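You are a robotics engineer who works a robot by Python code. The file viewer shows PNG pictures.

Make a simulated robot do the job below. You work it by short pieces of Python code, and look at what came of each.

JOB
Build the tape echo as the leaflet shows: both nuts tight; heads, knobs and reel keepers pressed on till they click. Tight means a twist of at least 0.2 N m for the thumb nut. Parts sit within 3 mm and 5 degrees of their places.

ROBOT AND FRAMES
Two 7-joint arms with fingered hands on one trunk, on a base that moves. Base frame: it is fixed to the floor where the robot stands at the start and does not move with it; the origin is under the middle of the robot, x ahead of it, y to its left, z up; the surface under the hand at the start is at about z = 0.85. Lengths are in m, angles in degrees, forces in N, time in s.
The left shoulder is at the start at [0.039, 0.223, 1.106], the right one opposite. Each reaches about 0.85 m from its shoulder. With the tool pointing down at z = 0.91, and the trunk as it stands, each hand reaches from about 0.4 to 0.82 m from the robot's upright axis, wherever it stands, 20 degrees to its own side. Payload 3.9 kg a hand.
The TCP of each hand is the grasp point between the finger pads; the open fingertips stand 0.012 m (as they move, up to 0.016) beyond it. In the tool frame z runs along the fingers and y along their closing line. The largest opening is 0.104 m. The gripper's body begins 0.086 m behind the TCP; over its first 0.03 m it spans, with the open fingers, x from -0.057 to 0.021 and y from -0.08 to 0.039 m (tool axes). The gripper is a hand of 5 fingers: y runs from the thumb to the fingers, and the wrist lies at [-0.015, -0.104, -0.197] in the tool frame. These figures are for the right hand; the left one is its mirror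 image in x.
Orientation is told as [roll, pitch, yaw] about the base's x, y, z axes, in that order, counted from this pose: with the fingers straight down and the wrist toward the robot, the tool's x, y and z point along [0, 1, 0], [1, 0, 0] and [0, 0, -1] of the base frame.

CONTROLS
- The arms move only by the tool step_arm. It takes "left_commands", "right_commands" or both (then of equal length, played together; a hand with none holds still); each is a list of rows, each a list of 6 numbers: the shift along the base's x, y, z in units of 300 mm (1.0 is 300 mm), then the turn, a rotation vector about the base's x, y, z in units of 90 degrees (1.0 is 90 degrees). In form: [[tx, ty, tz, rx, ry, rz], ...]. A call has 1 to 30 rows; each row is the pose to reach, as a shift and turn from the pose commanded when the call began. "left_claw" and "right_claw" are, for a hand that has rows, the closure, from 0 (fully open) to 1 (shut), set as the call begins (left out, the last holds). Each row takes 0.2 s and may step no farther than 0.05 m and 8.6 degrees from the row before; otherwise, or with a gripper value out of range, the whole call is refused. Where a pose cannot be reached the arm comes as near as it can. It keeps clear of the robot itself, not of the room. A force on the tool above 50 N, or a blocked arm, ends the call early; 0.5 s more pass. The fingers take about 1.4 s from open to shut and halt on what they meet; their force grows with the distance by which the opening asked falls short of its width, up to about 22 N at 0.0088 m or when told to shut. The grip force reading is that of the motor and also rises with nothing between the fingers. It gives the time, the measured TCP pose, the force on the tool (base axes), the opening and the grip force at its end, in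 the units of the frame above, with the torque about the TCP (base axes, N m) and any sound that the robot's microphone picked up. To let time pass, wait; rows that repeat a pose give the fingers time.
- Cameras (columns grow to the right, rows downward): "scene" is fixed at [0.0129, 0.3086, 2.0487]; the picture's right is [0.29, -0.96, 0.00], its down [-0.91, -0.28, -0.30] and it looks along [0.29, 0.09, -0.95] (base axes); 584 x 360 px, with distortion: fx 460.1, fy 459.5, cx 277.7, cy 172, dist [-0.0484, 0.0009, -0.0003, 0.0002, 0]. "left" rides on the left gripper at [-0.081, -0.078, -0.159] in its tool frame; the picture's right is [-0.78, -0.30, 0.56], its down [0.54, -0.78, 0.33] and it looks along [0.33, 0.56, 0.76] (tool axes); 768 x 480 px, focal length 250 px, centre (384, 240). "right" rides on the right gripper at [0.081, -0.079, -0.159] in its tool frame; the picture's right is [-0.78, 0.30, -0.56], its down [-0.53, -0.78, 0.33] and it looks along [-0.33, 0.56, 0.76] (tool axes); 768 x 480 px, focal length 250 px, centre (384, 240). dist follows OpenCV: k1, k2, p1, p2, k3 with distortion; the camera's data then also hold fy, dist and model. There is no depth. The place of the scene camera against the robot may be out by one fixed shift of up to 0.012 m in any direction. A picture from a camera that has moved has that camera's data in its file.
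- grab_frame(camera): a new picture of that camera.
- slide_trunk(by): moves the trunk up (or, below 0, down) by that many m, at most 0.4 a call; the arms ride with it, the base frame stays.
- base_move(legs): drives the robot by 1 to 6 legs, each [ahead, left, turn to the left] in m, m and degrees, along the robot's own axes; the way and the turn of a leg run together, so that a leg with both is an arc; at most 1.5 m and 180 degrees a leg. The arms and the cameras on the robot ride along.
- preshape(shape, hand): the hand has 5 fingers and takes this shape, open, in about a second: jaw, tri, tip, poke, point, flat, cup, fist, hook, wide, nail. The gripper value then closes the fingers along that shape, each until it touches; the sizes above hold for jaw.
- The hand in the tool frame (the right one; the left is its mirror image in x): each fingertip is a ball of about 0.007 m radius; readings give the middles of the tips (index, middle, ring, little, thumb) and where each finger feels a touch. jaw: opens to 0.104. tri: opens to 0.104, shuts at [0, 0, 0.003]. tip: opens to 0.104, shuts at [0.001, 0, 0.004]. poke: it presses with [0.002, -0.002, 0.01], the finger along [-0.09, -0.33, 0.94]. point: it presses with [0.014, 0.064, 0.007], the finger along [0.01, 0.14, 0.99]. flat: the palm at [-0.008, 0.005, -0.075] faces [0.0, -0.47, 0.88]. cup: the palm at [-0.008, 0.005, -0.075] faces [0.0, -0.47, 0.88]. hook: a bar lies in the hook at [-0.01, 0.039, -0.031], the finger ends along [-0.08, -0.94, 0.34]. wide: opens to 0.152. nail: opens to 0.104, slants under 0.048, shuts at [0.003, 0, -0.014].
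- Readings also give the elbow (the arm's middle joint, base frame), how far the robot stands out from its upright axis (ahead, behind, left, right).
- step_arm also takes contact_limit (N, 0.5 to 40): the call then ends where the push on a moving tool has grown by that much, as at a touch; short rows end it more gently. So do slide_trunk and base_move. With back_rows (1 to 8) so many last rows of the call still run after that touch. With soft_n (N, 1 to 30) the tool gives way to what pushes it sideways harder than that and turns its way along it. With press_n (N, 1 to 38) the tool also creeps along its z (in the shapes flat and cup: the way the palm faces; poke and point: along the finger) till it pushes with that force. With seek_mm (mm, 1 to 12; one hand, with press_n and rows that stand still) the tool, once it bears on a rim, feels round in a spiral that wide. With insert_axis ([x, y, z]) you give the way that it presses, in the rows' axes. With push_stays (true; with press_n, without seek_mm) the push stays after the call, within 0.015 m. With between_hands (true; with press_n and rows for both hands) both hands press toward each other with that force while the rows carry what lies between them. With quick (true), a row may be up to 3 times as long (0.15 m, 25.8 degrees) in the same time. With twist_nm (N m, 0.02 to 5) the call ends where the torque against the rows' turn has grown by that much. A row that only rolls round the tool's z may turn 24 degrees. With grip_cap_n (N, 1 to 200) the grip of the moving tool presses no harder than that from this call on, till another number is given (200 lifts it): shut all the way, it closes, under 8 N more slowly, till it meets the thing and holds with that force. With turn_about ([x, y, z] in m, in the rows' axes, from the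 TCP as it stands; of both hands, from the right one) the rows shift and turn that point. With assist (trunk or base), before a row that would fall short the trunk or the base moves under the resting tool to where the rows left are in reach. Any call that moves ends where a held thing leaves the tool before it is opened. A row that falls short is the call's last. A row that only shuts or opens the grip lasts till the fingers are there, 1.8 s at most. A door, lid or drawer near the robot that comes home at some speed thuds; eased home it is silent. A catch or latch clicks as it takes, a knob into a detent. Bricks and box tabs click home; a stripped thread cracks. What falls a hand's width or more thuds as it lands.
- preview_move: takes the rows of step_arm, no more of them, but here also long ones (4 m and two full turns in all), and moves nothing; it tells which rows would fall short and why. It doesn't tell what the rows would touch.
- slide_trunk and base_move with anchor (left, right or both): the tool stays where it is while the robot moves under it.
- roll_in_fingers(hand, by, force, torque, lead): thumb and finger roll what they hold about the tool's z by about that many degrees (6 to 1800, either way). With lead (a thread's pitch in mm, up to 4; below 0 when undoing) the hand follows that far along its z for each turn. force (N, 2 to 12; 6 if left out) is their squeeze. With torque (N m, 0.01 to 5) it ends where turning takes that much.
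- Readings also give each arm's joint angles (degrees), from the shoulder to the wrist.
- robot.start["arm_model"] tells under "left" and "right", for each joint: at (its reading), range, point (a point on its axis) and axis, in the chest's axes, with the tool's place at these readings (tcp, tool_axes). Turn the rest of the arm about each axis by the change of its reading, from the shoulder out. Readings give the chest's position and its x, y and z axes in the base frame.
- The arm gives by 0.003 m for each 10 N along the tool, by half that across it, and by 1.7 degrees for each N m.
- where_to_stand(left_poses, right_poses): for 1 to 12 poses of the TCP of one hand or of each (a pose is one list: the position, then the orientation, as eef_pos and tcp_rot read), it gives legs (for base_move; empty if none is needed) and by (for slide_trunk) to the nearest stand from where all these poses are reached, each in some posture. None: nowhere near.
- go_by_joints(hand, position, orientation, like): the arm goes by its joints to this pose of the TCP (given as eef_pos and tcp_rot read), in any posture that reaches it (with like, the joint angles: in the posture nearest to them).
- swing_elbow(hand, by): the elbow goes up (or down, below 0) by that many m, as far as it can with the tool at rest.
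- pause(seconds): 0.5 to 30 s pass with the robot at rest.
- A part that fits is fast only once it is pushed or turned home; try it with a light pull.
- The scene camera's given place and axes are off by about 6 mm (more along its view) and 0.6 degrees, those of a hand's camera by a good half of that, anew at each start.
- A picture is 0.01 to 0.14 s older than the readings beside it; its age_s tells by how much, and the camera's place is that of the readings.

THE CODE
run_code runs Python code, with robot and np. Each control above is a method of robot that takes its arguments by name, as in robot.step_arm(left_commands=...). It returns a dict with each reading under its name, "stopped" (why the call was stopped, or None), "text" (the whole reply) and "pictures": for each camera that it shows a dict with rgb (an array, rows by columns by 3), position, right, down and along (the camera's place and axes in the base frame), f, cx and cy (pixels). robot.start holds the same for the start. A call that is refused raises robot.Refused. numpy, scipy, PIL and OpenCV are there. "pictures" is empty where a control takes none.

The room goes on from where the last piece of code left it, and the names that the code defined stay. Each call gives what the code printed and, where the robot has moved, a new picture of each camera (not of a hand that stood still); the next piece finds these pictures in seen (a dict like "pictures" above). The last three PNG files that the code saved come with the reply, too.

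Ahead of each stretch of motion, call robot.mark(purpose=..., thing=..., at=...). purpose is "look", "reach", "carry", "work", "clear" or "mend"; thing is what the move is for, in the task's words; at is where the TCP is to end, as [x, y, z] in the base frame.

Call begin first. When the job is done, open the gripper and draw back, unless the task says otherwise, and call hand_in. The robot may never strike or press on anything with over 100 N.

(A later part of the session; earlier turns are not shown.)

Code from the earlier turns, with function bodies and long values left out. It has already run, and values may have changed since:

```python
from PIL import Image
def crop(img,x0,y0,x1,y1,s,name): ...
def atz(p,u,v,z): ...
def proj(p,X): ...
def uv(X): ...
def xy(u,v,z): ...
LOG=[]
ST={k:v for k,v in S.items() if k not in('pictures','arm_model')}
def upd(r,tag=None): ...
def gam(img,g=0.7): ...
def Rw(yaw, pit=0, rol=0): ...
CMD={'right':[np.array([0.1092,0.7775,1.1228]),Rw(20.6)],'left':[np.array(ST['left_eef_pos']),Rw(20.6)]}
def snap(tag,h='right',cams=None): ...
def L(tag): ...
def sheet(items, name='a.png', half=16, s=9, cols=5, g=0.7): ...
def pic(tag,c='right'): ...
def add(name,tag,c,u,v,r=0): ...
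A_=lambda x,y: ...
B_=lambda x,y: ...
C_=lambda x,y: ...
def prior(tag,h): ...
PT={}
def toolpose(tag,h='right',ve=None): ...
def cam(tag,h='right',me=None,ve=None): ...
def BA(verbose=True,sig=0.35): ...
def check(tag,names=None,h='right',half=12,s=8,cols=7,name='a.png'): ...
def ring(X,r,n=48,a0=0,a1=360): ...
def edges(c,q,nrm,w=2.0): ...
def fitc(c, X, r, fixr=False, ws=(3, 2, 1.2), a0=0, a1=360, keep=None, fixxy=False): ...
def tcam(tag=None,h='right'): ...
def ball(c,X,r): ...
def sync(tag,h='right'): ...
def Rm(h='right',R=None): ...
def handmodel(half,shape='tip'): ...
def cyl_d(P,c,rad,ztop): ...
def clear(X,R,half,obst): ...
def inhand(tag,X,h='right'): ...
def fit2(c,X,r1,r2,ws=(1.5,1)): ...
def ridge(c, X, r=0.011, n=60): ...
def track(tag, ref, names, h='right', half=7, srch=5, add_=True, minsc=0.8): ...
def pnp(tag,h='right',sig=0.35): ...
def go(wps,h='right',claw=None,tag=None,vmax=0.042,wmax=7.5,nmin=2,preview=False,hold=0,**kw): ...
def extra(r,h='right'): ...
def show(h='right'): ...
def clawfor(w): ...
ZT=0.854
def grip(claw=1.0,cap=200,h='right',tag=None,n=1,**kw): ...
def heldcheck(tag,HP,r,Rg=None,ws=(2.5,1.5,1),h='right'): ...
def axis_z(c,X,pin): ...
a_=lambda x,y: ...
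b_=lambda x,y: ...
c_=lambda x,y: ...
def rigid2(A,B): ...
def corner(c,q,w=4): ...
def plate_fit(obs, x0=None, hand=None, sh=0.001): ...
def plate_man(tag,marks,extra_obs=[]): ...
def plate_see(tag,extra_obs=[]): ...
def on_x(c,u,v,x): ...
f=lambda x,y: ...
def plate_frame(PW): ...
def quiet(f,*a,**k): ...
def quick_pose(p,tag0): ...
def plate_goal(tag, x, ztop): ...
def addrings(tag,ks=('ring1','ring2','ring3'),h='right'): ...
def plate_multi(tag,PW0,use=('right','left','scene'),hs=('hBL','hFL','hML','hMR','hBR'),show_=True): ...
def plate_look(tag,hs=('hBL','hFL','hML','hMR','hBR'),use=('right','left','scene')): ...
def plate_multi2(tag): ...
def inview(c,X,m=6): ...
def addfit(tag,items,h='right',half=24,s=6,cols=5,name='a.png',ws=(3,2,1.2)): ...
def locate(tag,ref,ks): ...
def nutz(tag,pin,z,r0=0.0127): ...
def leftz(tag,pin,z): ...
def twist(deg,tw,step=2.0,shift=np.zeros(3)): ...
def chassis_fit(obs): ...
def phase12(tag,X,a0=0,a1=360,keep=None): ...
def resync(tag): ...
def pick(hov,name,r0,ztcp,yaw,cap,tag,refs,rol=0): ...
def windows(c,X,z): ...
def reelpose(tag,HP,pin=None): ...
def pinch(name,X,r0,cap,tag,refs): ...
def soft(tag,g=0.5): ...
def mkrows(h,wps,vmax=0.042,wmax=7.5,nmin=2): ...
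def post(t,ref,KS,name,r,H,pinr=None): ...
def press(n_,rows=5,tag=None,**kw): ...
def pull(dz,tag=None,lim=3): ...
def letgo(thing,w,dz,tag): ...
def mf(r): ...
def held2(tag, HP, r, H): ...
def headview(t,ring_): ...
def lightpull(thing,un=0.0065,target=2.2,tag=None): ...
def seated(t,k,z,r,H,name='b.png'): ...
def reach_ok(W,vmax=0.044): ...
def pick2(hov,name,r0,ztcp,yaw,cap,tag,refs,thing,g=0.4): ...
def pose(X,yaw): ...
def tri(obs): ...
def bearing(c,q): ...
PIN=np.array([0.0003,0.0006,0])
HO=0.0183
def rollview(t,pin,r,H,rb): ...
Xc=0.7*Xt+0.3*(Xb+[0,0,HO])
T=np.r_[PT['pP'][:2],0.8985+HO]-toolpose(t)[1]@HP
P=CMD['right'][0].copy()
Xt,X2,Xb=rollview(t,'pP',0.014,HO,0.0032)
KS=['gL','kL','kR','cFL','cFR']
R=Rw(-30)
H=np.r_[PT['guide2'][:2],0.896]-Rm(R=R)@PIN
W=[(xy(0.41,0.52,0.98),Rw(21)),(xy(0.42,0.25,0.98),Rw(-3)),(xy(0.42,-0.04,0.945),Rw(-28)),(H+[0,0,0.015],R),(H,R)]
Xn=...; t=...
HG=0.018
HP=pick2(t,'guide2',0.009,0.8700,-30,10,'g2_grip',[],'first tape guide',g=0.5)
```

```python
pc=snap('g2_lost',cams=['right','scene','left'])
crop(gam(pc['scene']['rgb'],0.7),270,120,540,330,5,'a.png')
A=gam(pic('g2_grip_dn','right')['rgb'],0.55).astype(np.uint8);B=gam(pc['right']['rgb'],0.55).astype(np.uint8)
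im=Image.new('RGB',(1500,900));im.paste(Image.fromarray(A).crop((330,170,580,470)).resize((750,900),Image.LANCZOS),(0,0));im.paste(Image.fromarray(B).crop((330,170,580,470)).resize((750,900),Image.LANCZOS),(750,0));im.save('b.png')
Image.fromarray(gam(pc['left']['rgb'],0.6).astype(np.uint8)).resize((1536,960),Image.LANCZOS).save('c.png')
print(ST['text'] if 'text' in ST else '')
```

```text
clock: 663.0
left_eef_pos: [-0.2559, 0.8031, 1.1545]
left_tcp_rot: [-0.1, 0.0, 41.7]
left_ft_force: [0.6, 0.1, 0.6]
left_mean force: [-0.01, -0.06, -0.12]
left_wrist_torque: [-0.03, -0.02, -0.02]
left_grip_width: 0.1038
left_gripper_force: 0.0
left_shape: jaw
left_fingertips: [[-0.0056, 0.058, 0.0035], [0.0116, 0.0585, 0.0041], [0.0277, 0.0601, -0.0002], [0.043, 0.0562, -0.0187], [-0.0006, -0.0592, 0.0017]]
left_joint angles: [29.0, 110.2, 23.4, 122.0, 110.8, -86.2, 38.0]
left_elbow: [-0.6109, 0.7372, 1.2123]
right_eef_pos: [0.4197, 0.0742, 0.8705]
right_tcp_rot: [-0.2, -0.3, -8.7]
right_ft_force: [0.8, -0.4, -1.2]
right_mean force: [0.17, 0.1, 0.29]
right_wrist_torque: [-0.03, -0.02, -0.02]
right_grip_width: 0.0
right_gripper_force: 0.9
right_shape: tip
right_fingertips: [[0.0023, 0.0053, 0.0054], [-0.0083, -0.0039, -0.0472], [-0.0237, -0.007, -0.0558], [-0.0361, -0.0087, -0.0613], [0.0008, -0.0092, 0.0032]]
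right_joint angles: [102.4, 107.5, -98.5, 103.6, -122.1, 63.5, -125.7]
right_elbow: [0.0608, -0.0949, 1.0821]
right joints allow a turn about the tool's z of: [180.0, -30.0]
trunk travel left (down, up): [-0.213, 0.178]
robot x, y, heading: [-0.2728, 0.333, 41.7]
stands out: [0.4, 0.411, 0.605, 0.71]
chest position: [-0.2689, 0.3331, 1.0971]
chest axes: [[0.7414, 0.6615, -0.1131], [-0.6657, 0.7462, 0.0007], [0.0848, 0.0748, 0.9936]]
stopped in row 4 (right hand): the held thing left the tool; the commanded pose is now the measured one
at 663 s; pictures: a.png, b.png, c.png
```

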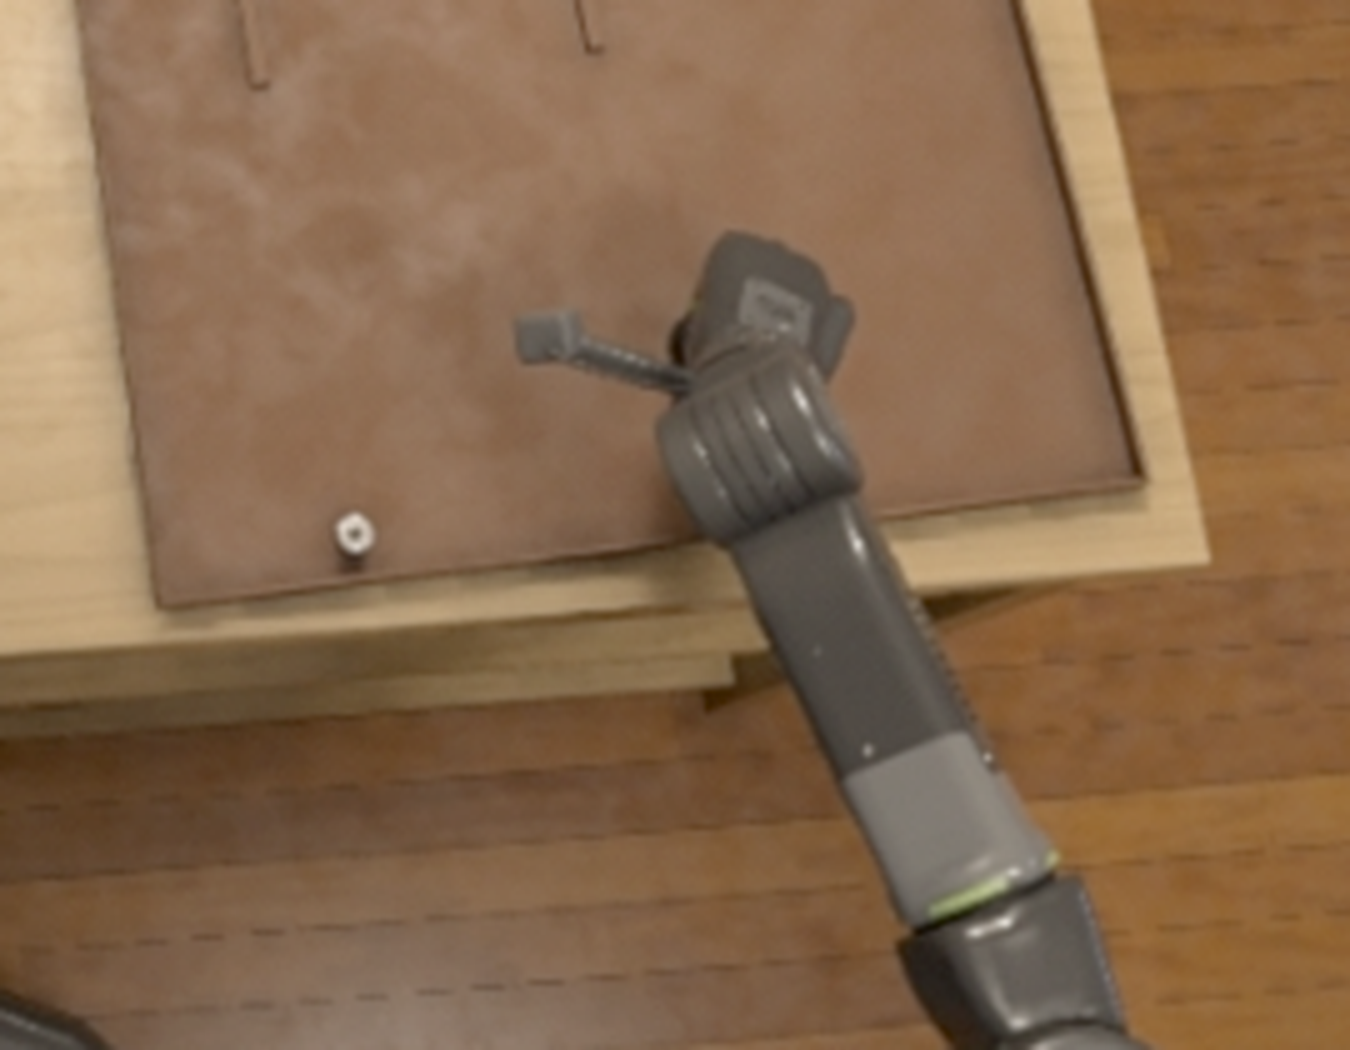

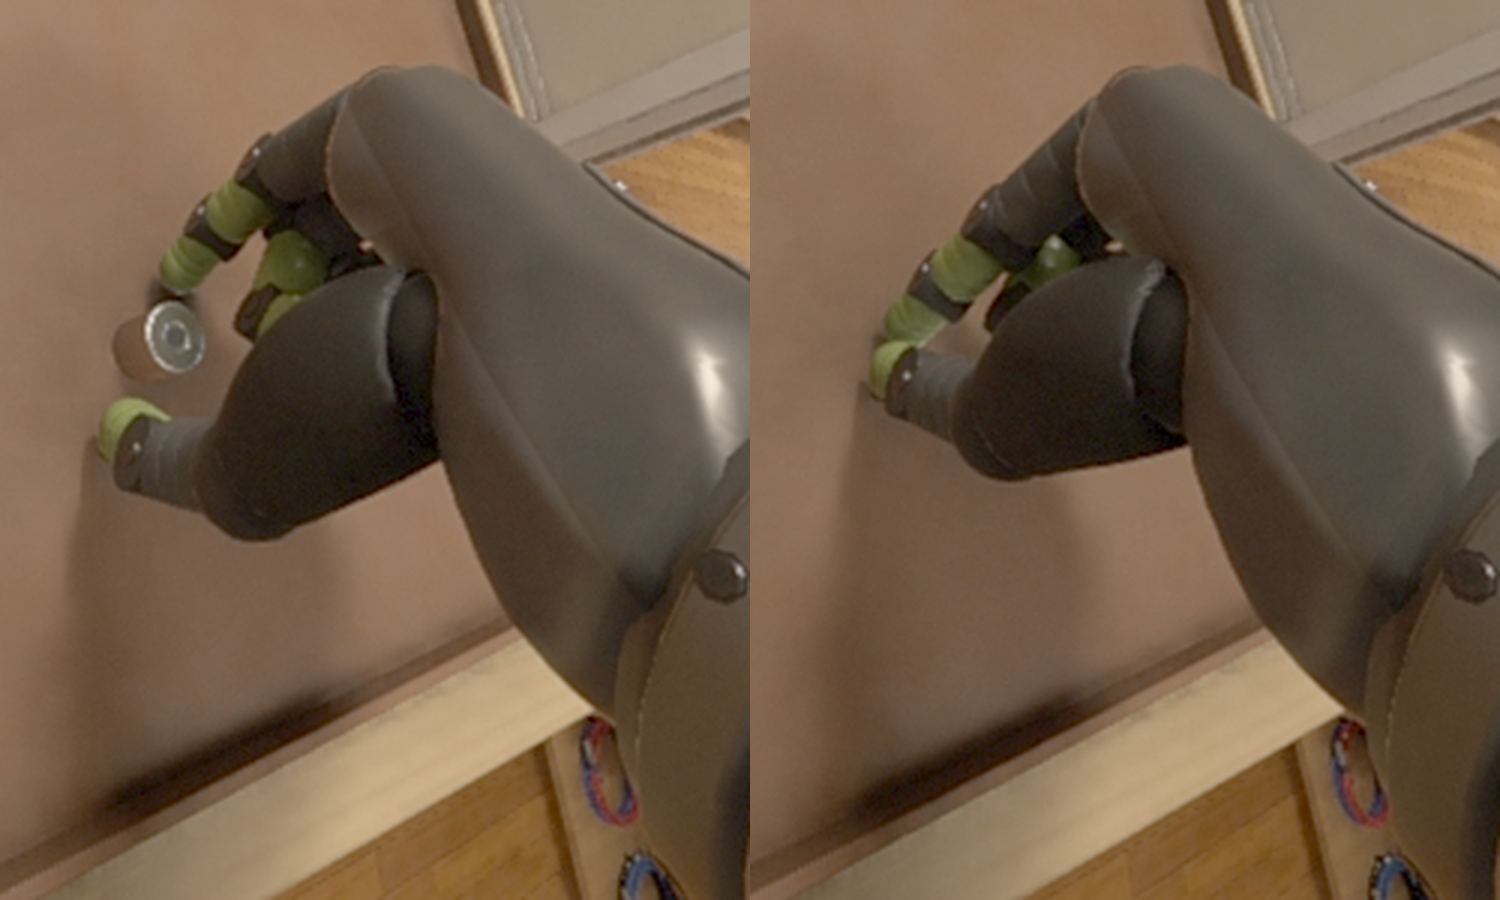

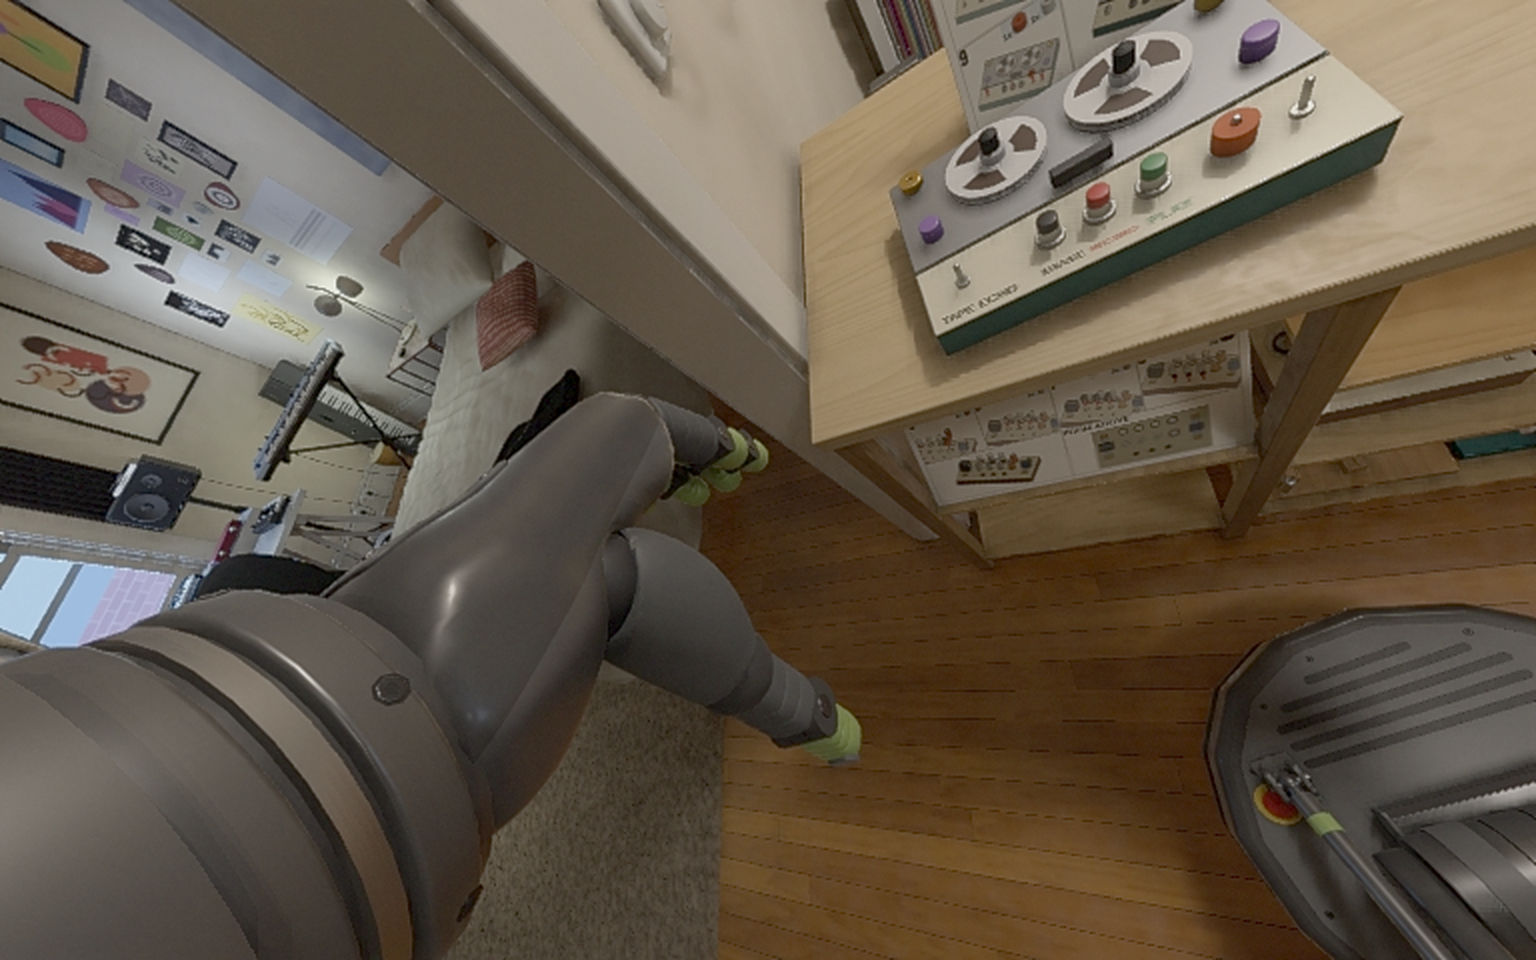

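```python
CMD['right'][0]=np.array(ST['right_eef_pos']);P=CMD['right'][0].copy();T=xy(0.41,0.02,0.935)
robot.mark(purpose='mend',thing='find the tape guide that slipped from the pinch',at=T.tolist())
W=[(P+[0,0,0.02],None),(P+[0,0,0.04]+(T-P)*[0.2,0.2,0],None),(T,None)]
r=go(W,vmax=0.02,claw=clawfor(0.02),tag='g2_look');pc=snap('g2_lookS',cams=['scene','right'])
crop(gam(pc['scene']['rgb'],0.7),270,60,540,270,5,'a.png')
```

```text
right t 665.4 uv [0.4089 0.0203 0.935 ] rot [-0.3, -0.3, -8.7] Fuv [0.3 0.7 0.4] T [-0.01, 0.0, -0.01] w 0.0182 gf 0.0 stop
at 665 s; pictures: scene, right, a.png
```

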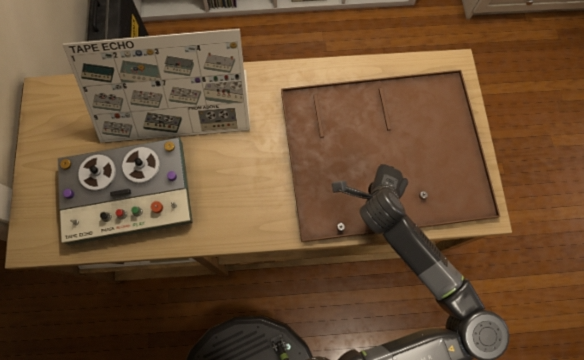

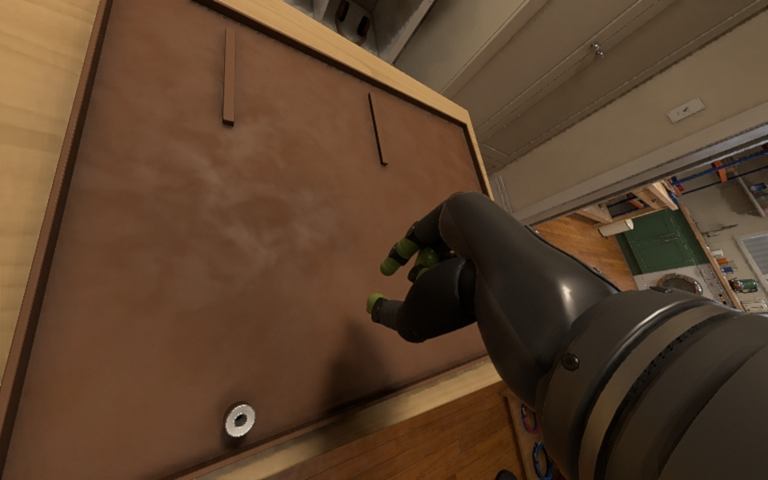

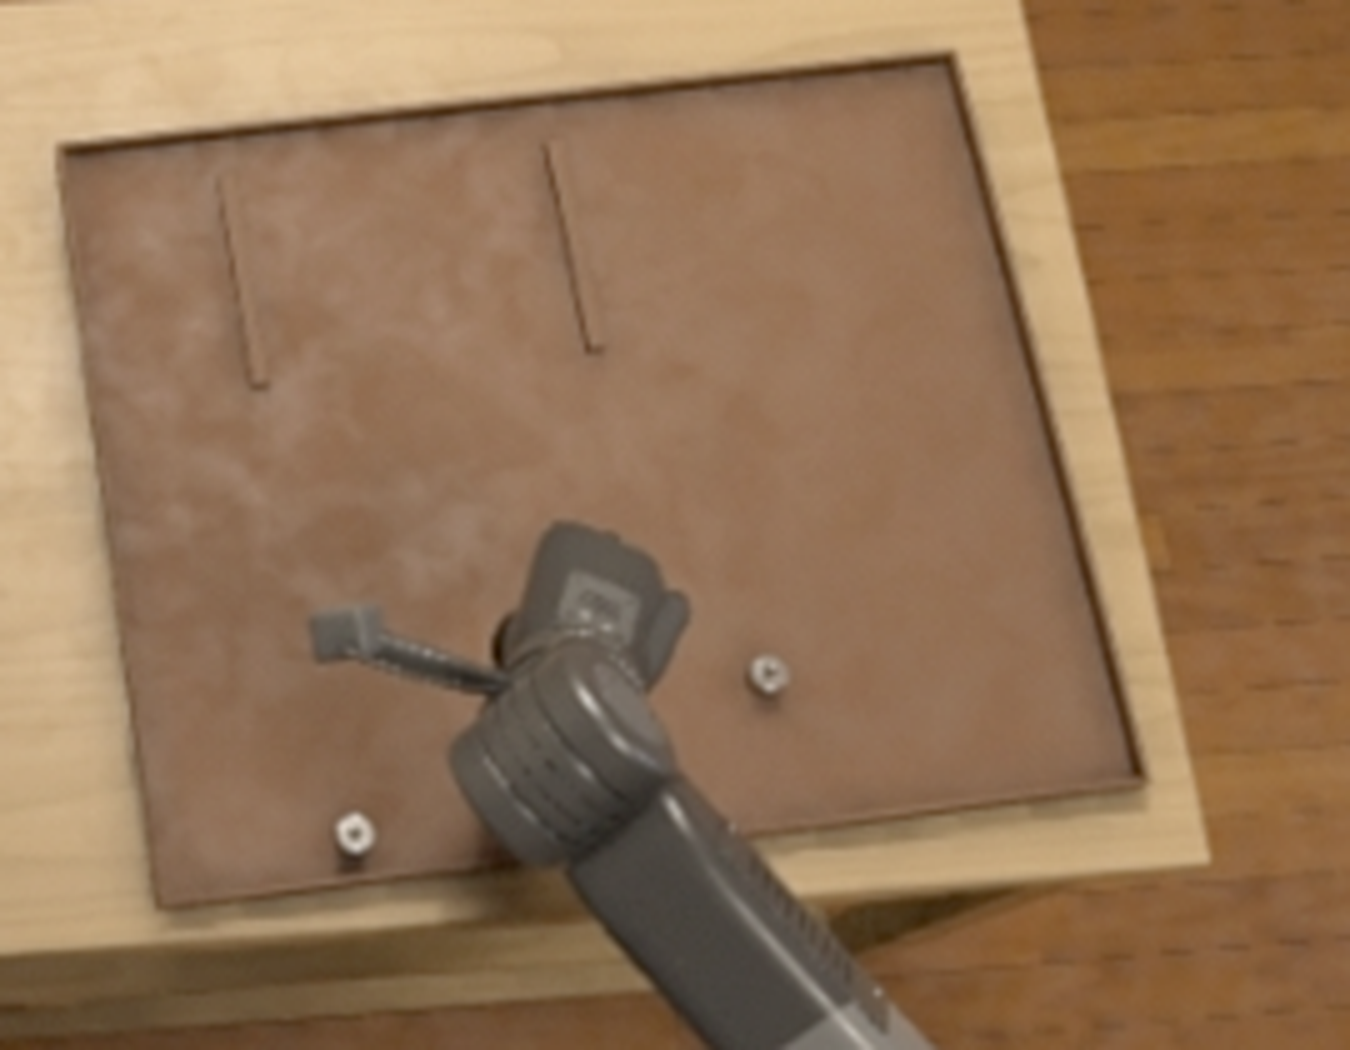

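```python
for tg,st,pc in LOG:
    if st.get('right_shape')=='tri': print(tg,round(st['right_grip_width'],4),st['right_gripper_force'],st['right_fingertips'],st.get('right_touch'))
cs=cam('g2_lookS','scene')
I=np.asarray(cs['rgb']).astype(float)
def sblob(u,v,r=5):
    y,x=np.mgrid[int(v)-r:int(v)+r+1,int(u)-r:int(u)+r+1];p=I[y,x];w=np.clip(p[...,2]-0.8*p[...,0]+0,0,None)*p[...,2];return (w*x).sum()/w.sum(),(w*y).sum()/w.sum()
q2=sblob(423.6,195);q1=sblob(341,226.7);print(q1,q2)
X1=atz(cs,*q1,0.8718);X2=atz(cs,*q2,0.8718);print('guide1 by scene',uv(X1),'known',uv(PT['guide1']),'guide2 by scene',uv(X2))
c=cam('g2_look');Xg1,rr,_=fitc(c,np.r_[PT['guide1'][:2],0.8718],0.009);print('guide1 by hand',uv(Xg1),rr*2000)
print('guide2 corrected',uv(X2+Xg1-X1))
```

```text
y_hov 0.0743 0.0 [[0.0088, 0.0449, 0.0041], [-0.0088, 0.0449, 0.0039], [-0.0237, -0.0071, -0.0552], [-0.0369, -0.0081, -0.0616], [-0.0005, -0.0465, 0.0037]] [[0.0011, 0.0173, 0.0036], None, None, None, [0.0015, -0.0184, 0.0026]]
y_grip 0.0451 14.9 [[0.0089, 0.0299, 0.0044], [-0.0088, 0.0293, 0.0027], [-0.0245, -0.0069, -0.0612], [-0.0359, -0.0085, -0.0668], [0.0004, -0.0318, 0.0031]] [[0.0079, 0.0247, 0.0046], [-0.008, 0.0247, 0.0033], None, None, [-0.0006, -0.0279, 0.0028]]
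y_lift 0.045 15.5 [[0.0089, 0.0299, 0.0044], [-0.0088, 0.0293, 0.0027], [-0.0251, -0.0044, -0.0646], [-0.0371, -0.006, -0.0712], [0.0004, -0.0318, 0.0031]] [[0.0075, 0.0257, 0.0042], [-0.0082, 0.0233, 0.0047], None, None, [-0.001, -0.0268, 0.0035]]
y_pin 0.0446 14.5 [[0.0085, 0.0283, 0.005], [-0.0088, 0.0293, 0.0027], [-0.0251, -0.0044, -0.0646], [-0.0371, -0.006, -0.0712], [0.0004, -0.0318, 0.0031]] [[0.007, 0.025, 0.0043], [-0.0082, 0.0251, 0.0028], None, None, [-0.0009, -0.027, 0.0025]]
y_down 0.0446 15.0 [[0.0085, 0.0283, 0.005], [-0.0088, 0.0293, 0.0027], [-0.0251, -0.0044, -0.0646], [-0.0371, -0.006, -0.0712], [0.0011, -0.0318, 0.0025]] [[0.0069, 0.0254, 0.0029], [-0.0077, 0.0242, 0.0025], None, None, [0.0002, -0.0271, 0.0028]]
y_up 0.0623 0.1 [[0.0092, 0.0382, 0.0039], [-0.0091, 0.0384, 0.0036], [-0.0247, -0.0076, -0.055], [-0.0362, -0.0084, -0.0619], [-0.0001, -0.0396, 0.0029]] [[0.0076, 0.0249, 0.0048], [-0.0082, 0.0256, 0.004], None, None, [-0.0008, -0.0271, 0.0024]]
p_hov 0.0264 0.2 [[0.0082, 0.0201, 0.0046], [-0.009, 0.0194, 0.0039], [-0.0241, -0.0079, -0.0557], [-0.0362, -0.0084, -0.0619], [-0.0002, -0.0206, 0.0034]] [[0.0076, 0.0249, 0.0048], [-0.0082, 0.0256, 0.004], None, None, [-0.0008, -0.0271, 0.0024]]
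p_grip 0.0047 21.8 [[0.0095, 0.0086, 0.0042], [-0.0077, 0.0092, 0.0041], [-0.0254, -0.0074, -0.0631], [-0.0356, -0.0079, -0.0672], [0.0011, -0.0121, 0.0027]] [[0.0091, 0.006, 0.0061], [-0.0073, 0.0048, 0.0041], None, None, [0.0013, -0.0077, 0.0032]]
p_lift 0.0043 21.7 [[0.01, 0.0099, 0.0048], [-0.0084, 0.0099, 0.0049], [-0.0257, -0.0039, -0.0652], [-0.0369, -0.0062, -0.0707], [0.0, -0.0113, 0.0025]] [[0.0105, 0.0062, 0.004], [-0.0087, 0.0065, 0.0038], None, None, [0.0008, -0.0088, 0.0058]]
p_lift2 0.0035 22.2 [[0.01, 0.0099, 0.0048], [-0.0045, 0.0083, 0.0042], [-0.0257, -0.0039, -0.0652], [-0.0369, -0.0062, -0.0707], [0.0022, -0.0121, 0.0033]] [[0.0101, 0.0066, 0.004], [-0.0052, 0.0046, 0.0024], None, None, [0.0036, -0.0101, 0.0072]]
p_lev 0.0051 22.0 [[0.011, 0.0098, 0.005], [-0.0129, 0.0093, 0.0034], [-0.0257, -0.0039, -0.0652], [-0.0369, -0.0062, -0.0707], [0.0017, -0.0112, 0.0029]] [[0.011, 0.0054, 0.0038], [-0.0113, 0.0044, 0.0023], None, None, [0.0025, -0.009, 0.0055]]
p_lev2 0.0031 22.4 [[0.0138, 0.0065, 0.0032], [-0.0077, 0.0094, 0.0041], [-0.0257, -0.0039, -0.0652], [-0.0369, -0.0062, -0.0707], [-0.0046, -0.0128, 0.0033]] [[0.0119, 0.0018, 0.0026], [-0.0093, 0.0045, 0.0041], None, None, [-0.0035, -0.0105, 0.0043]]
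p_set 0.0049 22.1 [[0.0018, 0.0066, 0.0023], [-0.0087, 0.0071, 0.0015], [-0.0257, -0.0039, -0.0652], [-0.0369, -0.0062, -0.0707], [0.0023, -0.0136, 0.0031]] [[0.002, 0.0027, 0.0026], [-0.0088, 0.0037, 0.0022], None, None, [0.0024, -0.0103, 0.0037]]
p_hov2 0.03 0.0 [[0.0088, 0.0217, 0.0036], [-0.009, 0.022, 0.0039], [-0.0244, -0.0067, -0.0546], [-0.0362, -0.0088, -0.0624], [0.0003, -0.0226, 0.0023]] [[0.002, 0.0027, 0.0026], [-0.0088, 0.0037, 0.0022], None, None, [0.0024, -0.0103, 0.0037]]
p_low 0.0309 0.1 [[0.0088, 0.0217, 0.0036], [-0.009, 0.022, 0.0039], [-0.0244, -0.0067, -0.0546], [-0.0362, -0.0088, -0.0624], [-0.0002, -0.0219, 0.0031]] [None, None, None, None, [0.0029, -0.0249, 0.0124]]
p_grip2 0.0158 22.1 [[0.0098, 0.0131, 0.0045], [-0.0092, 0.0146, 0.0038], [-0.0254, -0.0061, -0.0621], [-0.0351, -0.0082, -0.0676], [0.0002, -0.0144, 0.0018]] [[0.0099, 0.011, 0.0018], [-0.0094, 0.0108, 0.005], None, None, [0.0001, -0.0095, 0.004]]
p_liftB 0.0152 22.0 [[0.0099, 0.0144, 0.0037], [-0.0092, 0.0146, 0.0038], [-0.0254, -0.0041, -0.0663], [-0.0368, -0.0046, -0.0708], [0.0002, -0.0144, 0.0018]] [[0.0087, 0.011, 0.0017], [-0.0093, 0.0109, 0.002], None, None, [0.0001, -0.0103, 0.0031]]
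p_liftC 0.0155 22.1 [[0.0099, 0.0144, 0.0037], [-0.0092, 0.0146, 0.0038], [-0.0254, -0.0041, -0.0663], [-0.0368, -0.0046, -0.0708], [0.0007, -0.0149, 0.0021]] [[0.0097, 0.0119, 0.0021], [-0.0093, 0.01, 0.0014], None, None, [0.0009, -0.0108, 0.0041]]
p_over 0.0154 21.9 [[0.0078, 0.0146, 0.0038], [-0.0073, 0.0146, 0.0037], [-0.0254, -0.0041, -0.0663], [-0.0368, -0.0046, -0.0708], [0.0001, -0.0153, 0.0008]] [[0.0084, 0.0109, 0.0019], [-0.0086, 0.0112, 0.0012], None, None, [-0.0007, -0.0106, 0.0039]]
p_overL 0.0154 21.9 [[0.0078, 0.0146, 0.0038], [-0.0073, 0.0146, 0.0037], [-0.0254, -0.0041, -0.0663], [-0.0368, -0.0046, -0.0708], [0.0001, -0.0153, 0.0008]] [[0.0084, 0.0109, 0.0019], [-0.0086, 0.0112, 0.0012], None, None, [-0.0007, -0.0106, 0.0039]]
p_o2 0.0154 21.9 [[0.0078, 0.0146, 0.0038], [-0.0073, 0.0146, 0.0037], [-0.0254, -0.0041, -0.0663], [-0.0368, -0.0046, -0.0708], [0.0001, -0.0153, 0.0008]] [[0.0084, 0.0109, 0.0019], [-0.0086, 0.0112, 0.0012], None, None, [-0.0007, -0.0106, 0.0039]]
p_o3 0.0154 21.6 [[0.0092, 0.0141, 0.0042], [-0.0068, 0.0148, 0.0037], [-0.0254, -0.0041, -0.0663], [-0.0368, -0.0046, -0.0708], [0.0006, -0.0162, 0.0022]] [[0.0101, 0.0099, 0.0018], [-0.0067, 0.0093, 0.0018], None, None, [0.0009, -0.0112, 0.004]]
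p_o4 0.0154 21.9 [[0.0092, 0.0141, 0.0042], [-0.0068, 0.0148, 0.0037], [-0.0254, -0.0041, -0.0663], [-0.0368, -0.0046, -0.0708], [0.0006, -0.0162, 0.0022]] [[0.01, 0.0105, 0.0028], [-0.0069, 0.0092, 0.0023], None, None, [0.0012, -0.011, 0.004]]
p_o5 0.015 21.9 [[0.0089, 0.0144, 0.0037], [-0.0068, 0.0148, 0.0037], [-0.0254, -0.0041, -0.0663], [-0.0368, -0.0046, -0.0708], [0.0006, -0.0162, 0.0022]] [[0.0091, 0.0114, 0.0025], [-0.0067, 0.0097, 0.0014], None, None, [0.0008, -0.0108, 0.004]]
p_o6 0.0149 21.8 [[0.0092, 0.0146, 0.0039], [-0.0068, 0.0148, 0.0037], [-0.0254, -0.0041, -0.0663], [-0.0368, -0.0046, -0.0708], [0.0006, -0.0143, 0.0022]] [[0.0093, 0.0116, 0.0027], [-0.0068, 0.0109, 0.0018], None, None, [0.0011, -0.0111, 0.0047]]
p_up 0.0265 0.0 [[0.0082, 0.0205, 0.0036], [-0.0092, 0.0215, 0.0039], [-0.0247, -0.0062, -0.0559], [-0.0368, -0.0077, -0.0621], [0.0005, -0.0223, 0.0043]] [[0.0101, 0.0114, 0.0028], [-0.0084, 0.0105, 0.0023], None, None, [0.0022, -0.0143, 0.0074]]
p_upL 0.0265 0.0 [[0.0082, 0.0205, 0.0036], [-0.0092, 0.0215, 0.0039], [-0.0247, -0.0062, -0.0559], [-0.0368, -0.0077, -0.0621], [0.0005, -0.0223, 0.0043]] [[0.0101, 0.0114, 0.0028], [-0.0084, 0.0105, 0.0023], None, None, [0.0022, -0.0143, 0.0074]]
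(np.float64(340.41023494064916), np.float64(226.40809240013792)) (np.float64(421.24643584521385), np.float64(194.36965376782078))
guide1 by scene [0.3294 0.1088 0.8718] known [0.3302 0.1081 0.8707] guide2 by scene [ 0.3985 -0.1149  0.8718]
guide1 by hand [0.3308 0.1085 0.8718] 17.523046641918445
guide2 corrected [ 0.3998 -0.1152  0.8718]
at 665 s; pictures: none, as the robot has not moved
```

```python
X1=atz(cs,340.5,225.9,0.8718);X2=atz(cs,423.3,194.3,0.8718);PT['guide1']=Xg1;PT['guide2']=X2+Xg1-X1;print(uv(PT['guide2']))
PIN=np.array([0.0,0.0013,0]);R=Rw(-32);H=np.r_[PT['guide2'][:2],0.895]-Rm(R=R)@PIN
robot.mark(purpose='reach',thing='first tape guide',at=H.tolist())
r=robot.preshape(shape='tri',hand='right');upd(r);resync('g2_look')
W=[(H+xy(0.002,0.03,0.028)-xy(0,0,0),R),(H+[0,0,0.010],R),(H,R)]
if reach_ok(W,0.02):
    r=go(W,vmax=0.02,claw=clawfor(0.036),tag='g2_hov2');t='g2_hov2'
    print('measured - cmd',(uv(toolpose(t)[0]-CMD['right'][0])*1000).round(1))
    c=cam(t);X,rr,_=fitc(c,PT['guide2'],0.009,ws=(4,2.5,1.5,1));X3,r3,_=fitc(c,X,0.0037,ws=(1.5,1));print(uv(X),rr*2000,uv(X3),r3*2000)
    sheet([('g',c,*proj(c,X),[proj(c,ring(X,0.009,30)),proj(c,ring(np.r_[X[:2],ZT],0.009,30)),proj(c,X3)])],'a.png',half=40,s=9,g=0.5)
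```

```text
[ 0.3983 -0.1203  0.8718]
sync [-0.5 -0.1 -0.5] rot err [-0.23 -0.23  0.26]
10 rows: every row is in reach
right t 668.9 uv [ 0.3954 -0.12    0.896 ] rot [-0.1, -0.3, -10.6] Fuv [ 0.5  0.1 -0.3] T [-0.01, 0.02, -0.01] w 0.0343 gf 0.1 stop 
measured - cmd [-1.3 -0.9  0.2]
[ 0.3984 -0.1208  0.8718] 18.41139508996236 [ 0.3984 -0.1209  0.8718] 5.907440383922367
at 669 s; pictures: scene, right, a.png
```

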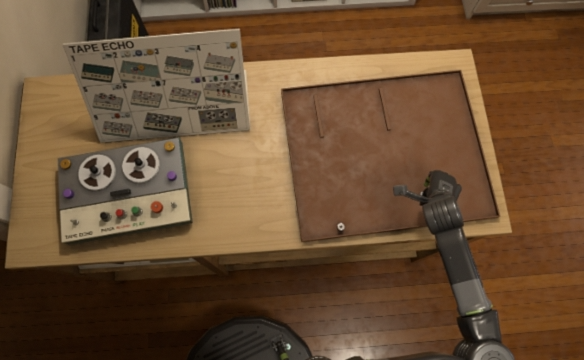

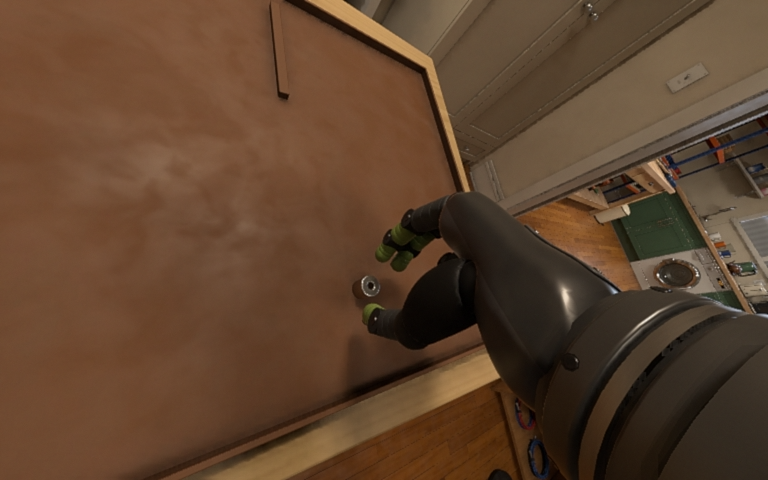

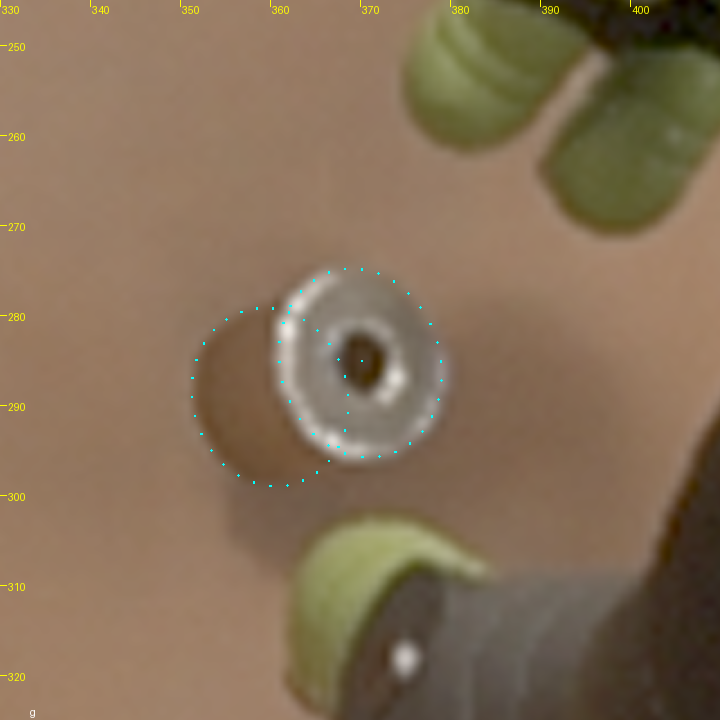

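```python
PT['guide2']=X.copy()
HP=pick2(t,'guide2',0.009,0.8688,-32,4,'g2_grip2',[],'first tape guide',g=0.5);print(ST['right_fingertips'])
```

```text
soft sync [-1.3 -0.9  0.2]
right t 670.5 uv [ 0.397  -0.1211  0.8693] rot [-0.1, -0.2, -10.7] Fuv [ 1.1  0.3 -0.2] T [-0.04, 0.01, -0.05] w 0.0343 gf 0.1 stop 
before pinch, in hand [ 1.   1.4 -2.7] d 18.6
right t 672.4 uv [ 0.397  -0.1208  0.8695] rot [-0.1, -0.3, -10.6] Fuv [ 0.2  0.8 -0.2] T [0.01, -0.02, -0.02] w 0.0107 gf 2.9 stop 
   right_mean force: [0.04, -0.03, -0.14]
   right_touch: [[0.005, 0.0041, 0.0043], [-0.0066, 0.0071, 0.0029], -, -, [-0.0009, -0.0082, 0.0028]]
  tips [0.0087, 0.0088, 0.0039] [0.0001, -0.015, 0.0025]
part [ 0.3961 -0.1234  0.8718] d 18.7 in hand [-2.7 -0.2 -2.4]
[[0.0087, 0.0088, 0.0039], [-0.0084, 0.0129, 0.0028], [-0.0257, -0.0069, -0.0607], [-0.0361, -0.0081, -0.0656], [0.0001, -0.015, 0.0025]]
at 672 s; pictures: scene, right, b.png
```

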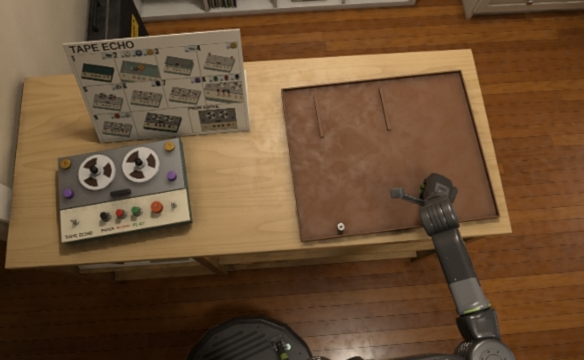

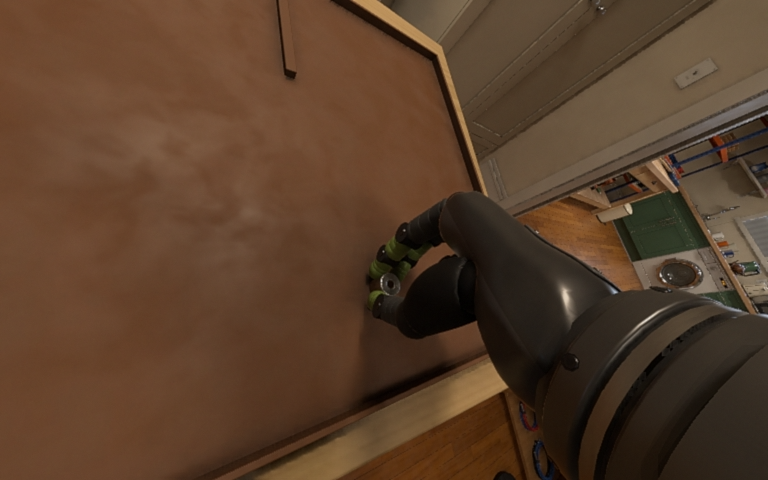

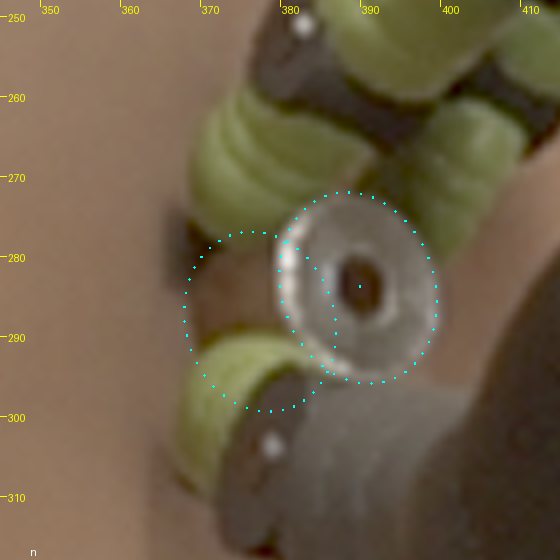

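```python
soft('g2_grip2');P=CMD['right'][0].copy();R=Rw(32);T=PT['gL']+[0,0,HG+0.006]-Rm(R=R)@HP
robot.mark(purpose='carry',thing='first tape guide to the left pin',at=T.tolist())
r=go([(P+[0,0,0.007],None)],vmax=0.0014,tag='g2_lift');t='g2_lift';print(r['right_fingertips'])
Xt,rr,_=fitc(cam(t),toolpose(t)[0]+toolpose(t)[1]@HP,0.003,ws=(2,1.5,1));print('in hand',inhand(t,Xt)*1000,rr*2000)
sheet([(k,cam(k),385,283,[proj(cam(k),ring(toolpose(k)[0]+toolpose(k)[1]@HP,0.009,30)),proj(cam(k),ring(toolpose(k)[0]+toolpose(k)[1]@HP-[0,0,HG],0.009,30))]) for k in('g2_grip2','g2_lift')],'a.png',half=30,s=10,g=0.5)
```

```text
soft sync [ 0.4 -1.1  0.6]
right t 674.2 uv [ 0.398  -0.121   0.8766] rot [-0.1, -0.3, -10.6] Fuv [0.5 0.1 0.5] T [0.01, -0.02, 0.04] w 0.0107 gf 3.8 stop 
   right_touch: [[0.005, 0.004, 0.0041], [-0.0064, 0.0081, 0.0026], -, -, [-0.0006, -0.0082, 0.0028]]
[[0.0087, 0.0088, 0.0039], [-0.0084, 0.0129, 0.0028], [-0.0247, -0.0065, -0.0602], [-0.0364, -0.0091, -0.0663], [0.0001, -0.015, 0.0025]]
in hand [-2.6251 -0.13   -2.4275] 6.218381343769537
at 674 s; pictures: scene, right, a.png
```

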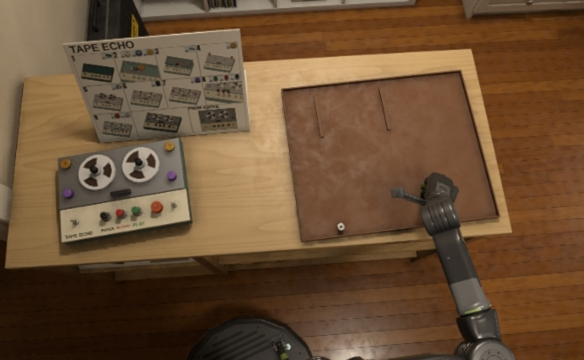

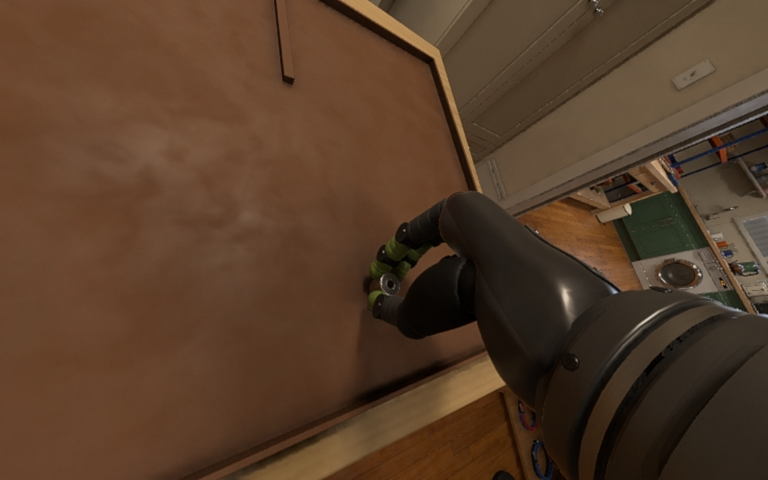

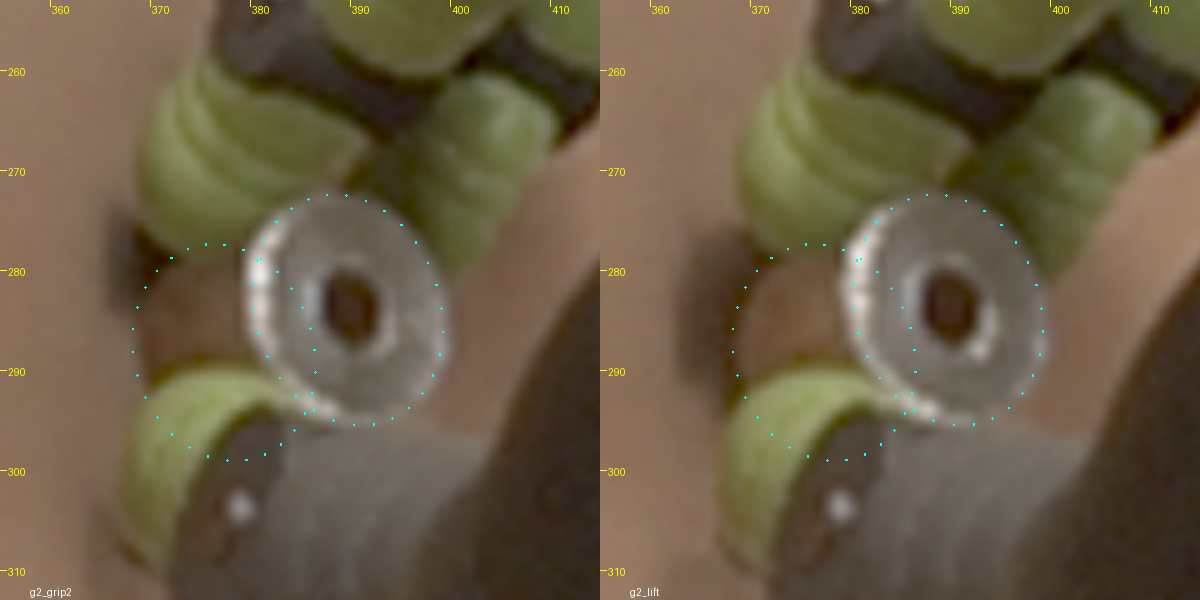

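```python
HP=inhand(t,Xt);soft(t);P=CMD['right'][0].copy();R=Rw(22);T=PT['gR']+[0,0,HG+0.006]-Rm(R=R)@HP
robot.mark(purpose='carry',thing='first tape guide to the right pin',at=T.tolist())
W=[(P+[0,0,0.012],None),(xy(0.41,-0.06,0.925),Rw(-28)),(xy(0.43,0.22,0.955),Rw(-4)),(xy(0.416,0.48,0.968),Rw(19)),(T+[0,0,0.014],R),(T,R)]
if reach_ok(W,0.033):
    r=go(W,vmax=0.033,tag='g2_pin');t='g2_pin';print(r['right_fingertips'])
    KS=['gL','kL','kR','cFR','hG','hR'];locate(t,'or_pin',KS)
    print(check(t,['gL','pP','kL','kR','hB','hR','hG','cFR'],name='b.png'))
    Xt,X2,Xb=rollview(t,'gR',0.009,HG,0.003)
```

```text
soft sync [ 0.3 -0.4  0.1]
27 rows: every row is in reach
right t 680.1 uv [0.4111 0.5374 0.9444] rot [-0.1, 0.1, 43.0] Fuv [-1.   0.4  0.4] T [-0.02, -0.01, 0.03] w 0.01 gf 2.7 stop 
   right_touch: [[0.0056, 0.0044, 0.0036], [-0.0067, 0.0085, 0.0029], -, -, [-0.0005, -0.0086, 0.0032]]
[[0.0102, 0.0069, 0.004], [-0.0088, 0.0135, 0.0043], [-0.0247, -0.0065, -0.0602], [-0.0358, -0.0077, -0.0661], [-0.0002, -0.0139, 0.0024]]
{'gL': ([0.0, -0.5], 0.98), 'kL': ([-0.25, -0.25], 0.98), 'kR': ([-0.25, -0.75], 0.98), 'cFR': ([-0.25, -0.25], 0.96), 'hG': ([-4.5, 5.0], 0.63), 'hR': ([4.25, 3.5], 0.49)}
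pnp [-0.2 -0.3 -0.1] [ 0.04  0.06 -0.02] {'cFR': [0.1, -0.3], 'gL': [-0.2, -0.3], 'kL': [0.4, 0.2], 'kR': [-0.2, 1.0]}
{'gL': array([124.5,  31.8]), 'pP': array([340.5, 256.7]), 'kL': array([319.5,  67.5]), 'kR': array([396.4, 159.6]), 'hB': array([215.5, 127.7]), 'hR': array([255.9, 169.8]), 'hG': array([293.8, 209.1]), 'cFR': array([356.7, 363.7])}
bore shift [-0.   0.4 -0. ] d 6.5 rim shift [-0.2  0.1 -0. ] d 18.4 bottom vs top [-0.9 -0.3 18. ]
top [0.4125 0.5344 0.9469] to pin: bore [ -1.   -2.2 -24.3] rim [ -0.8  -2.  -24.3] bottom [-0.8 -1.  -6.3] measured - cmd [0.6 2.1 0.3]
at 680 s; pictures: scene, right, left, b.png, a.png
```

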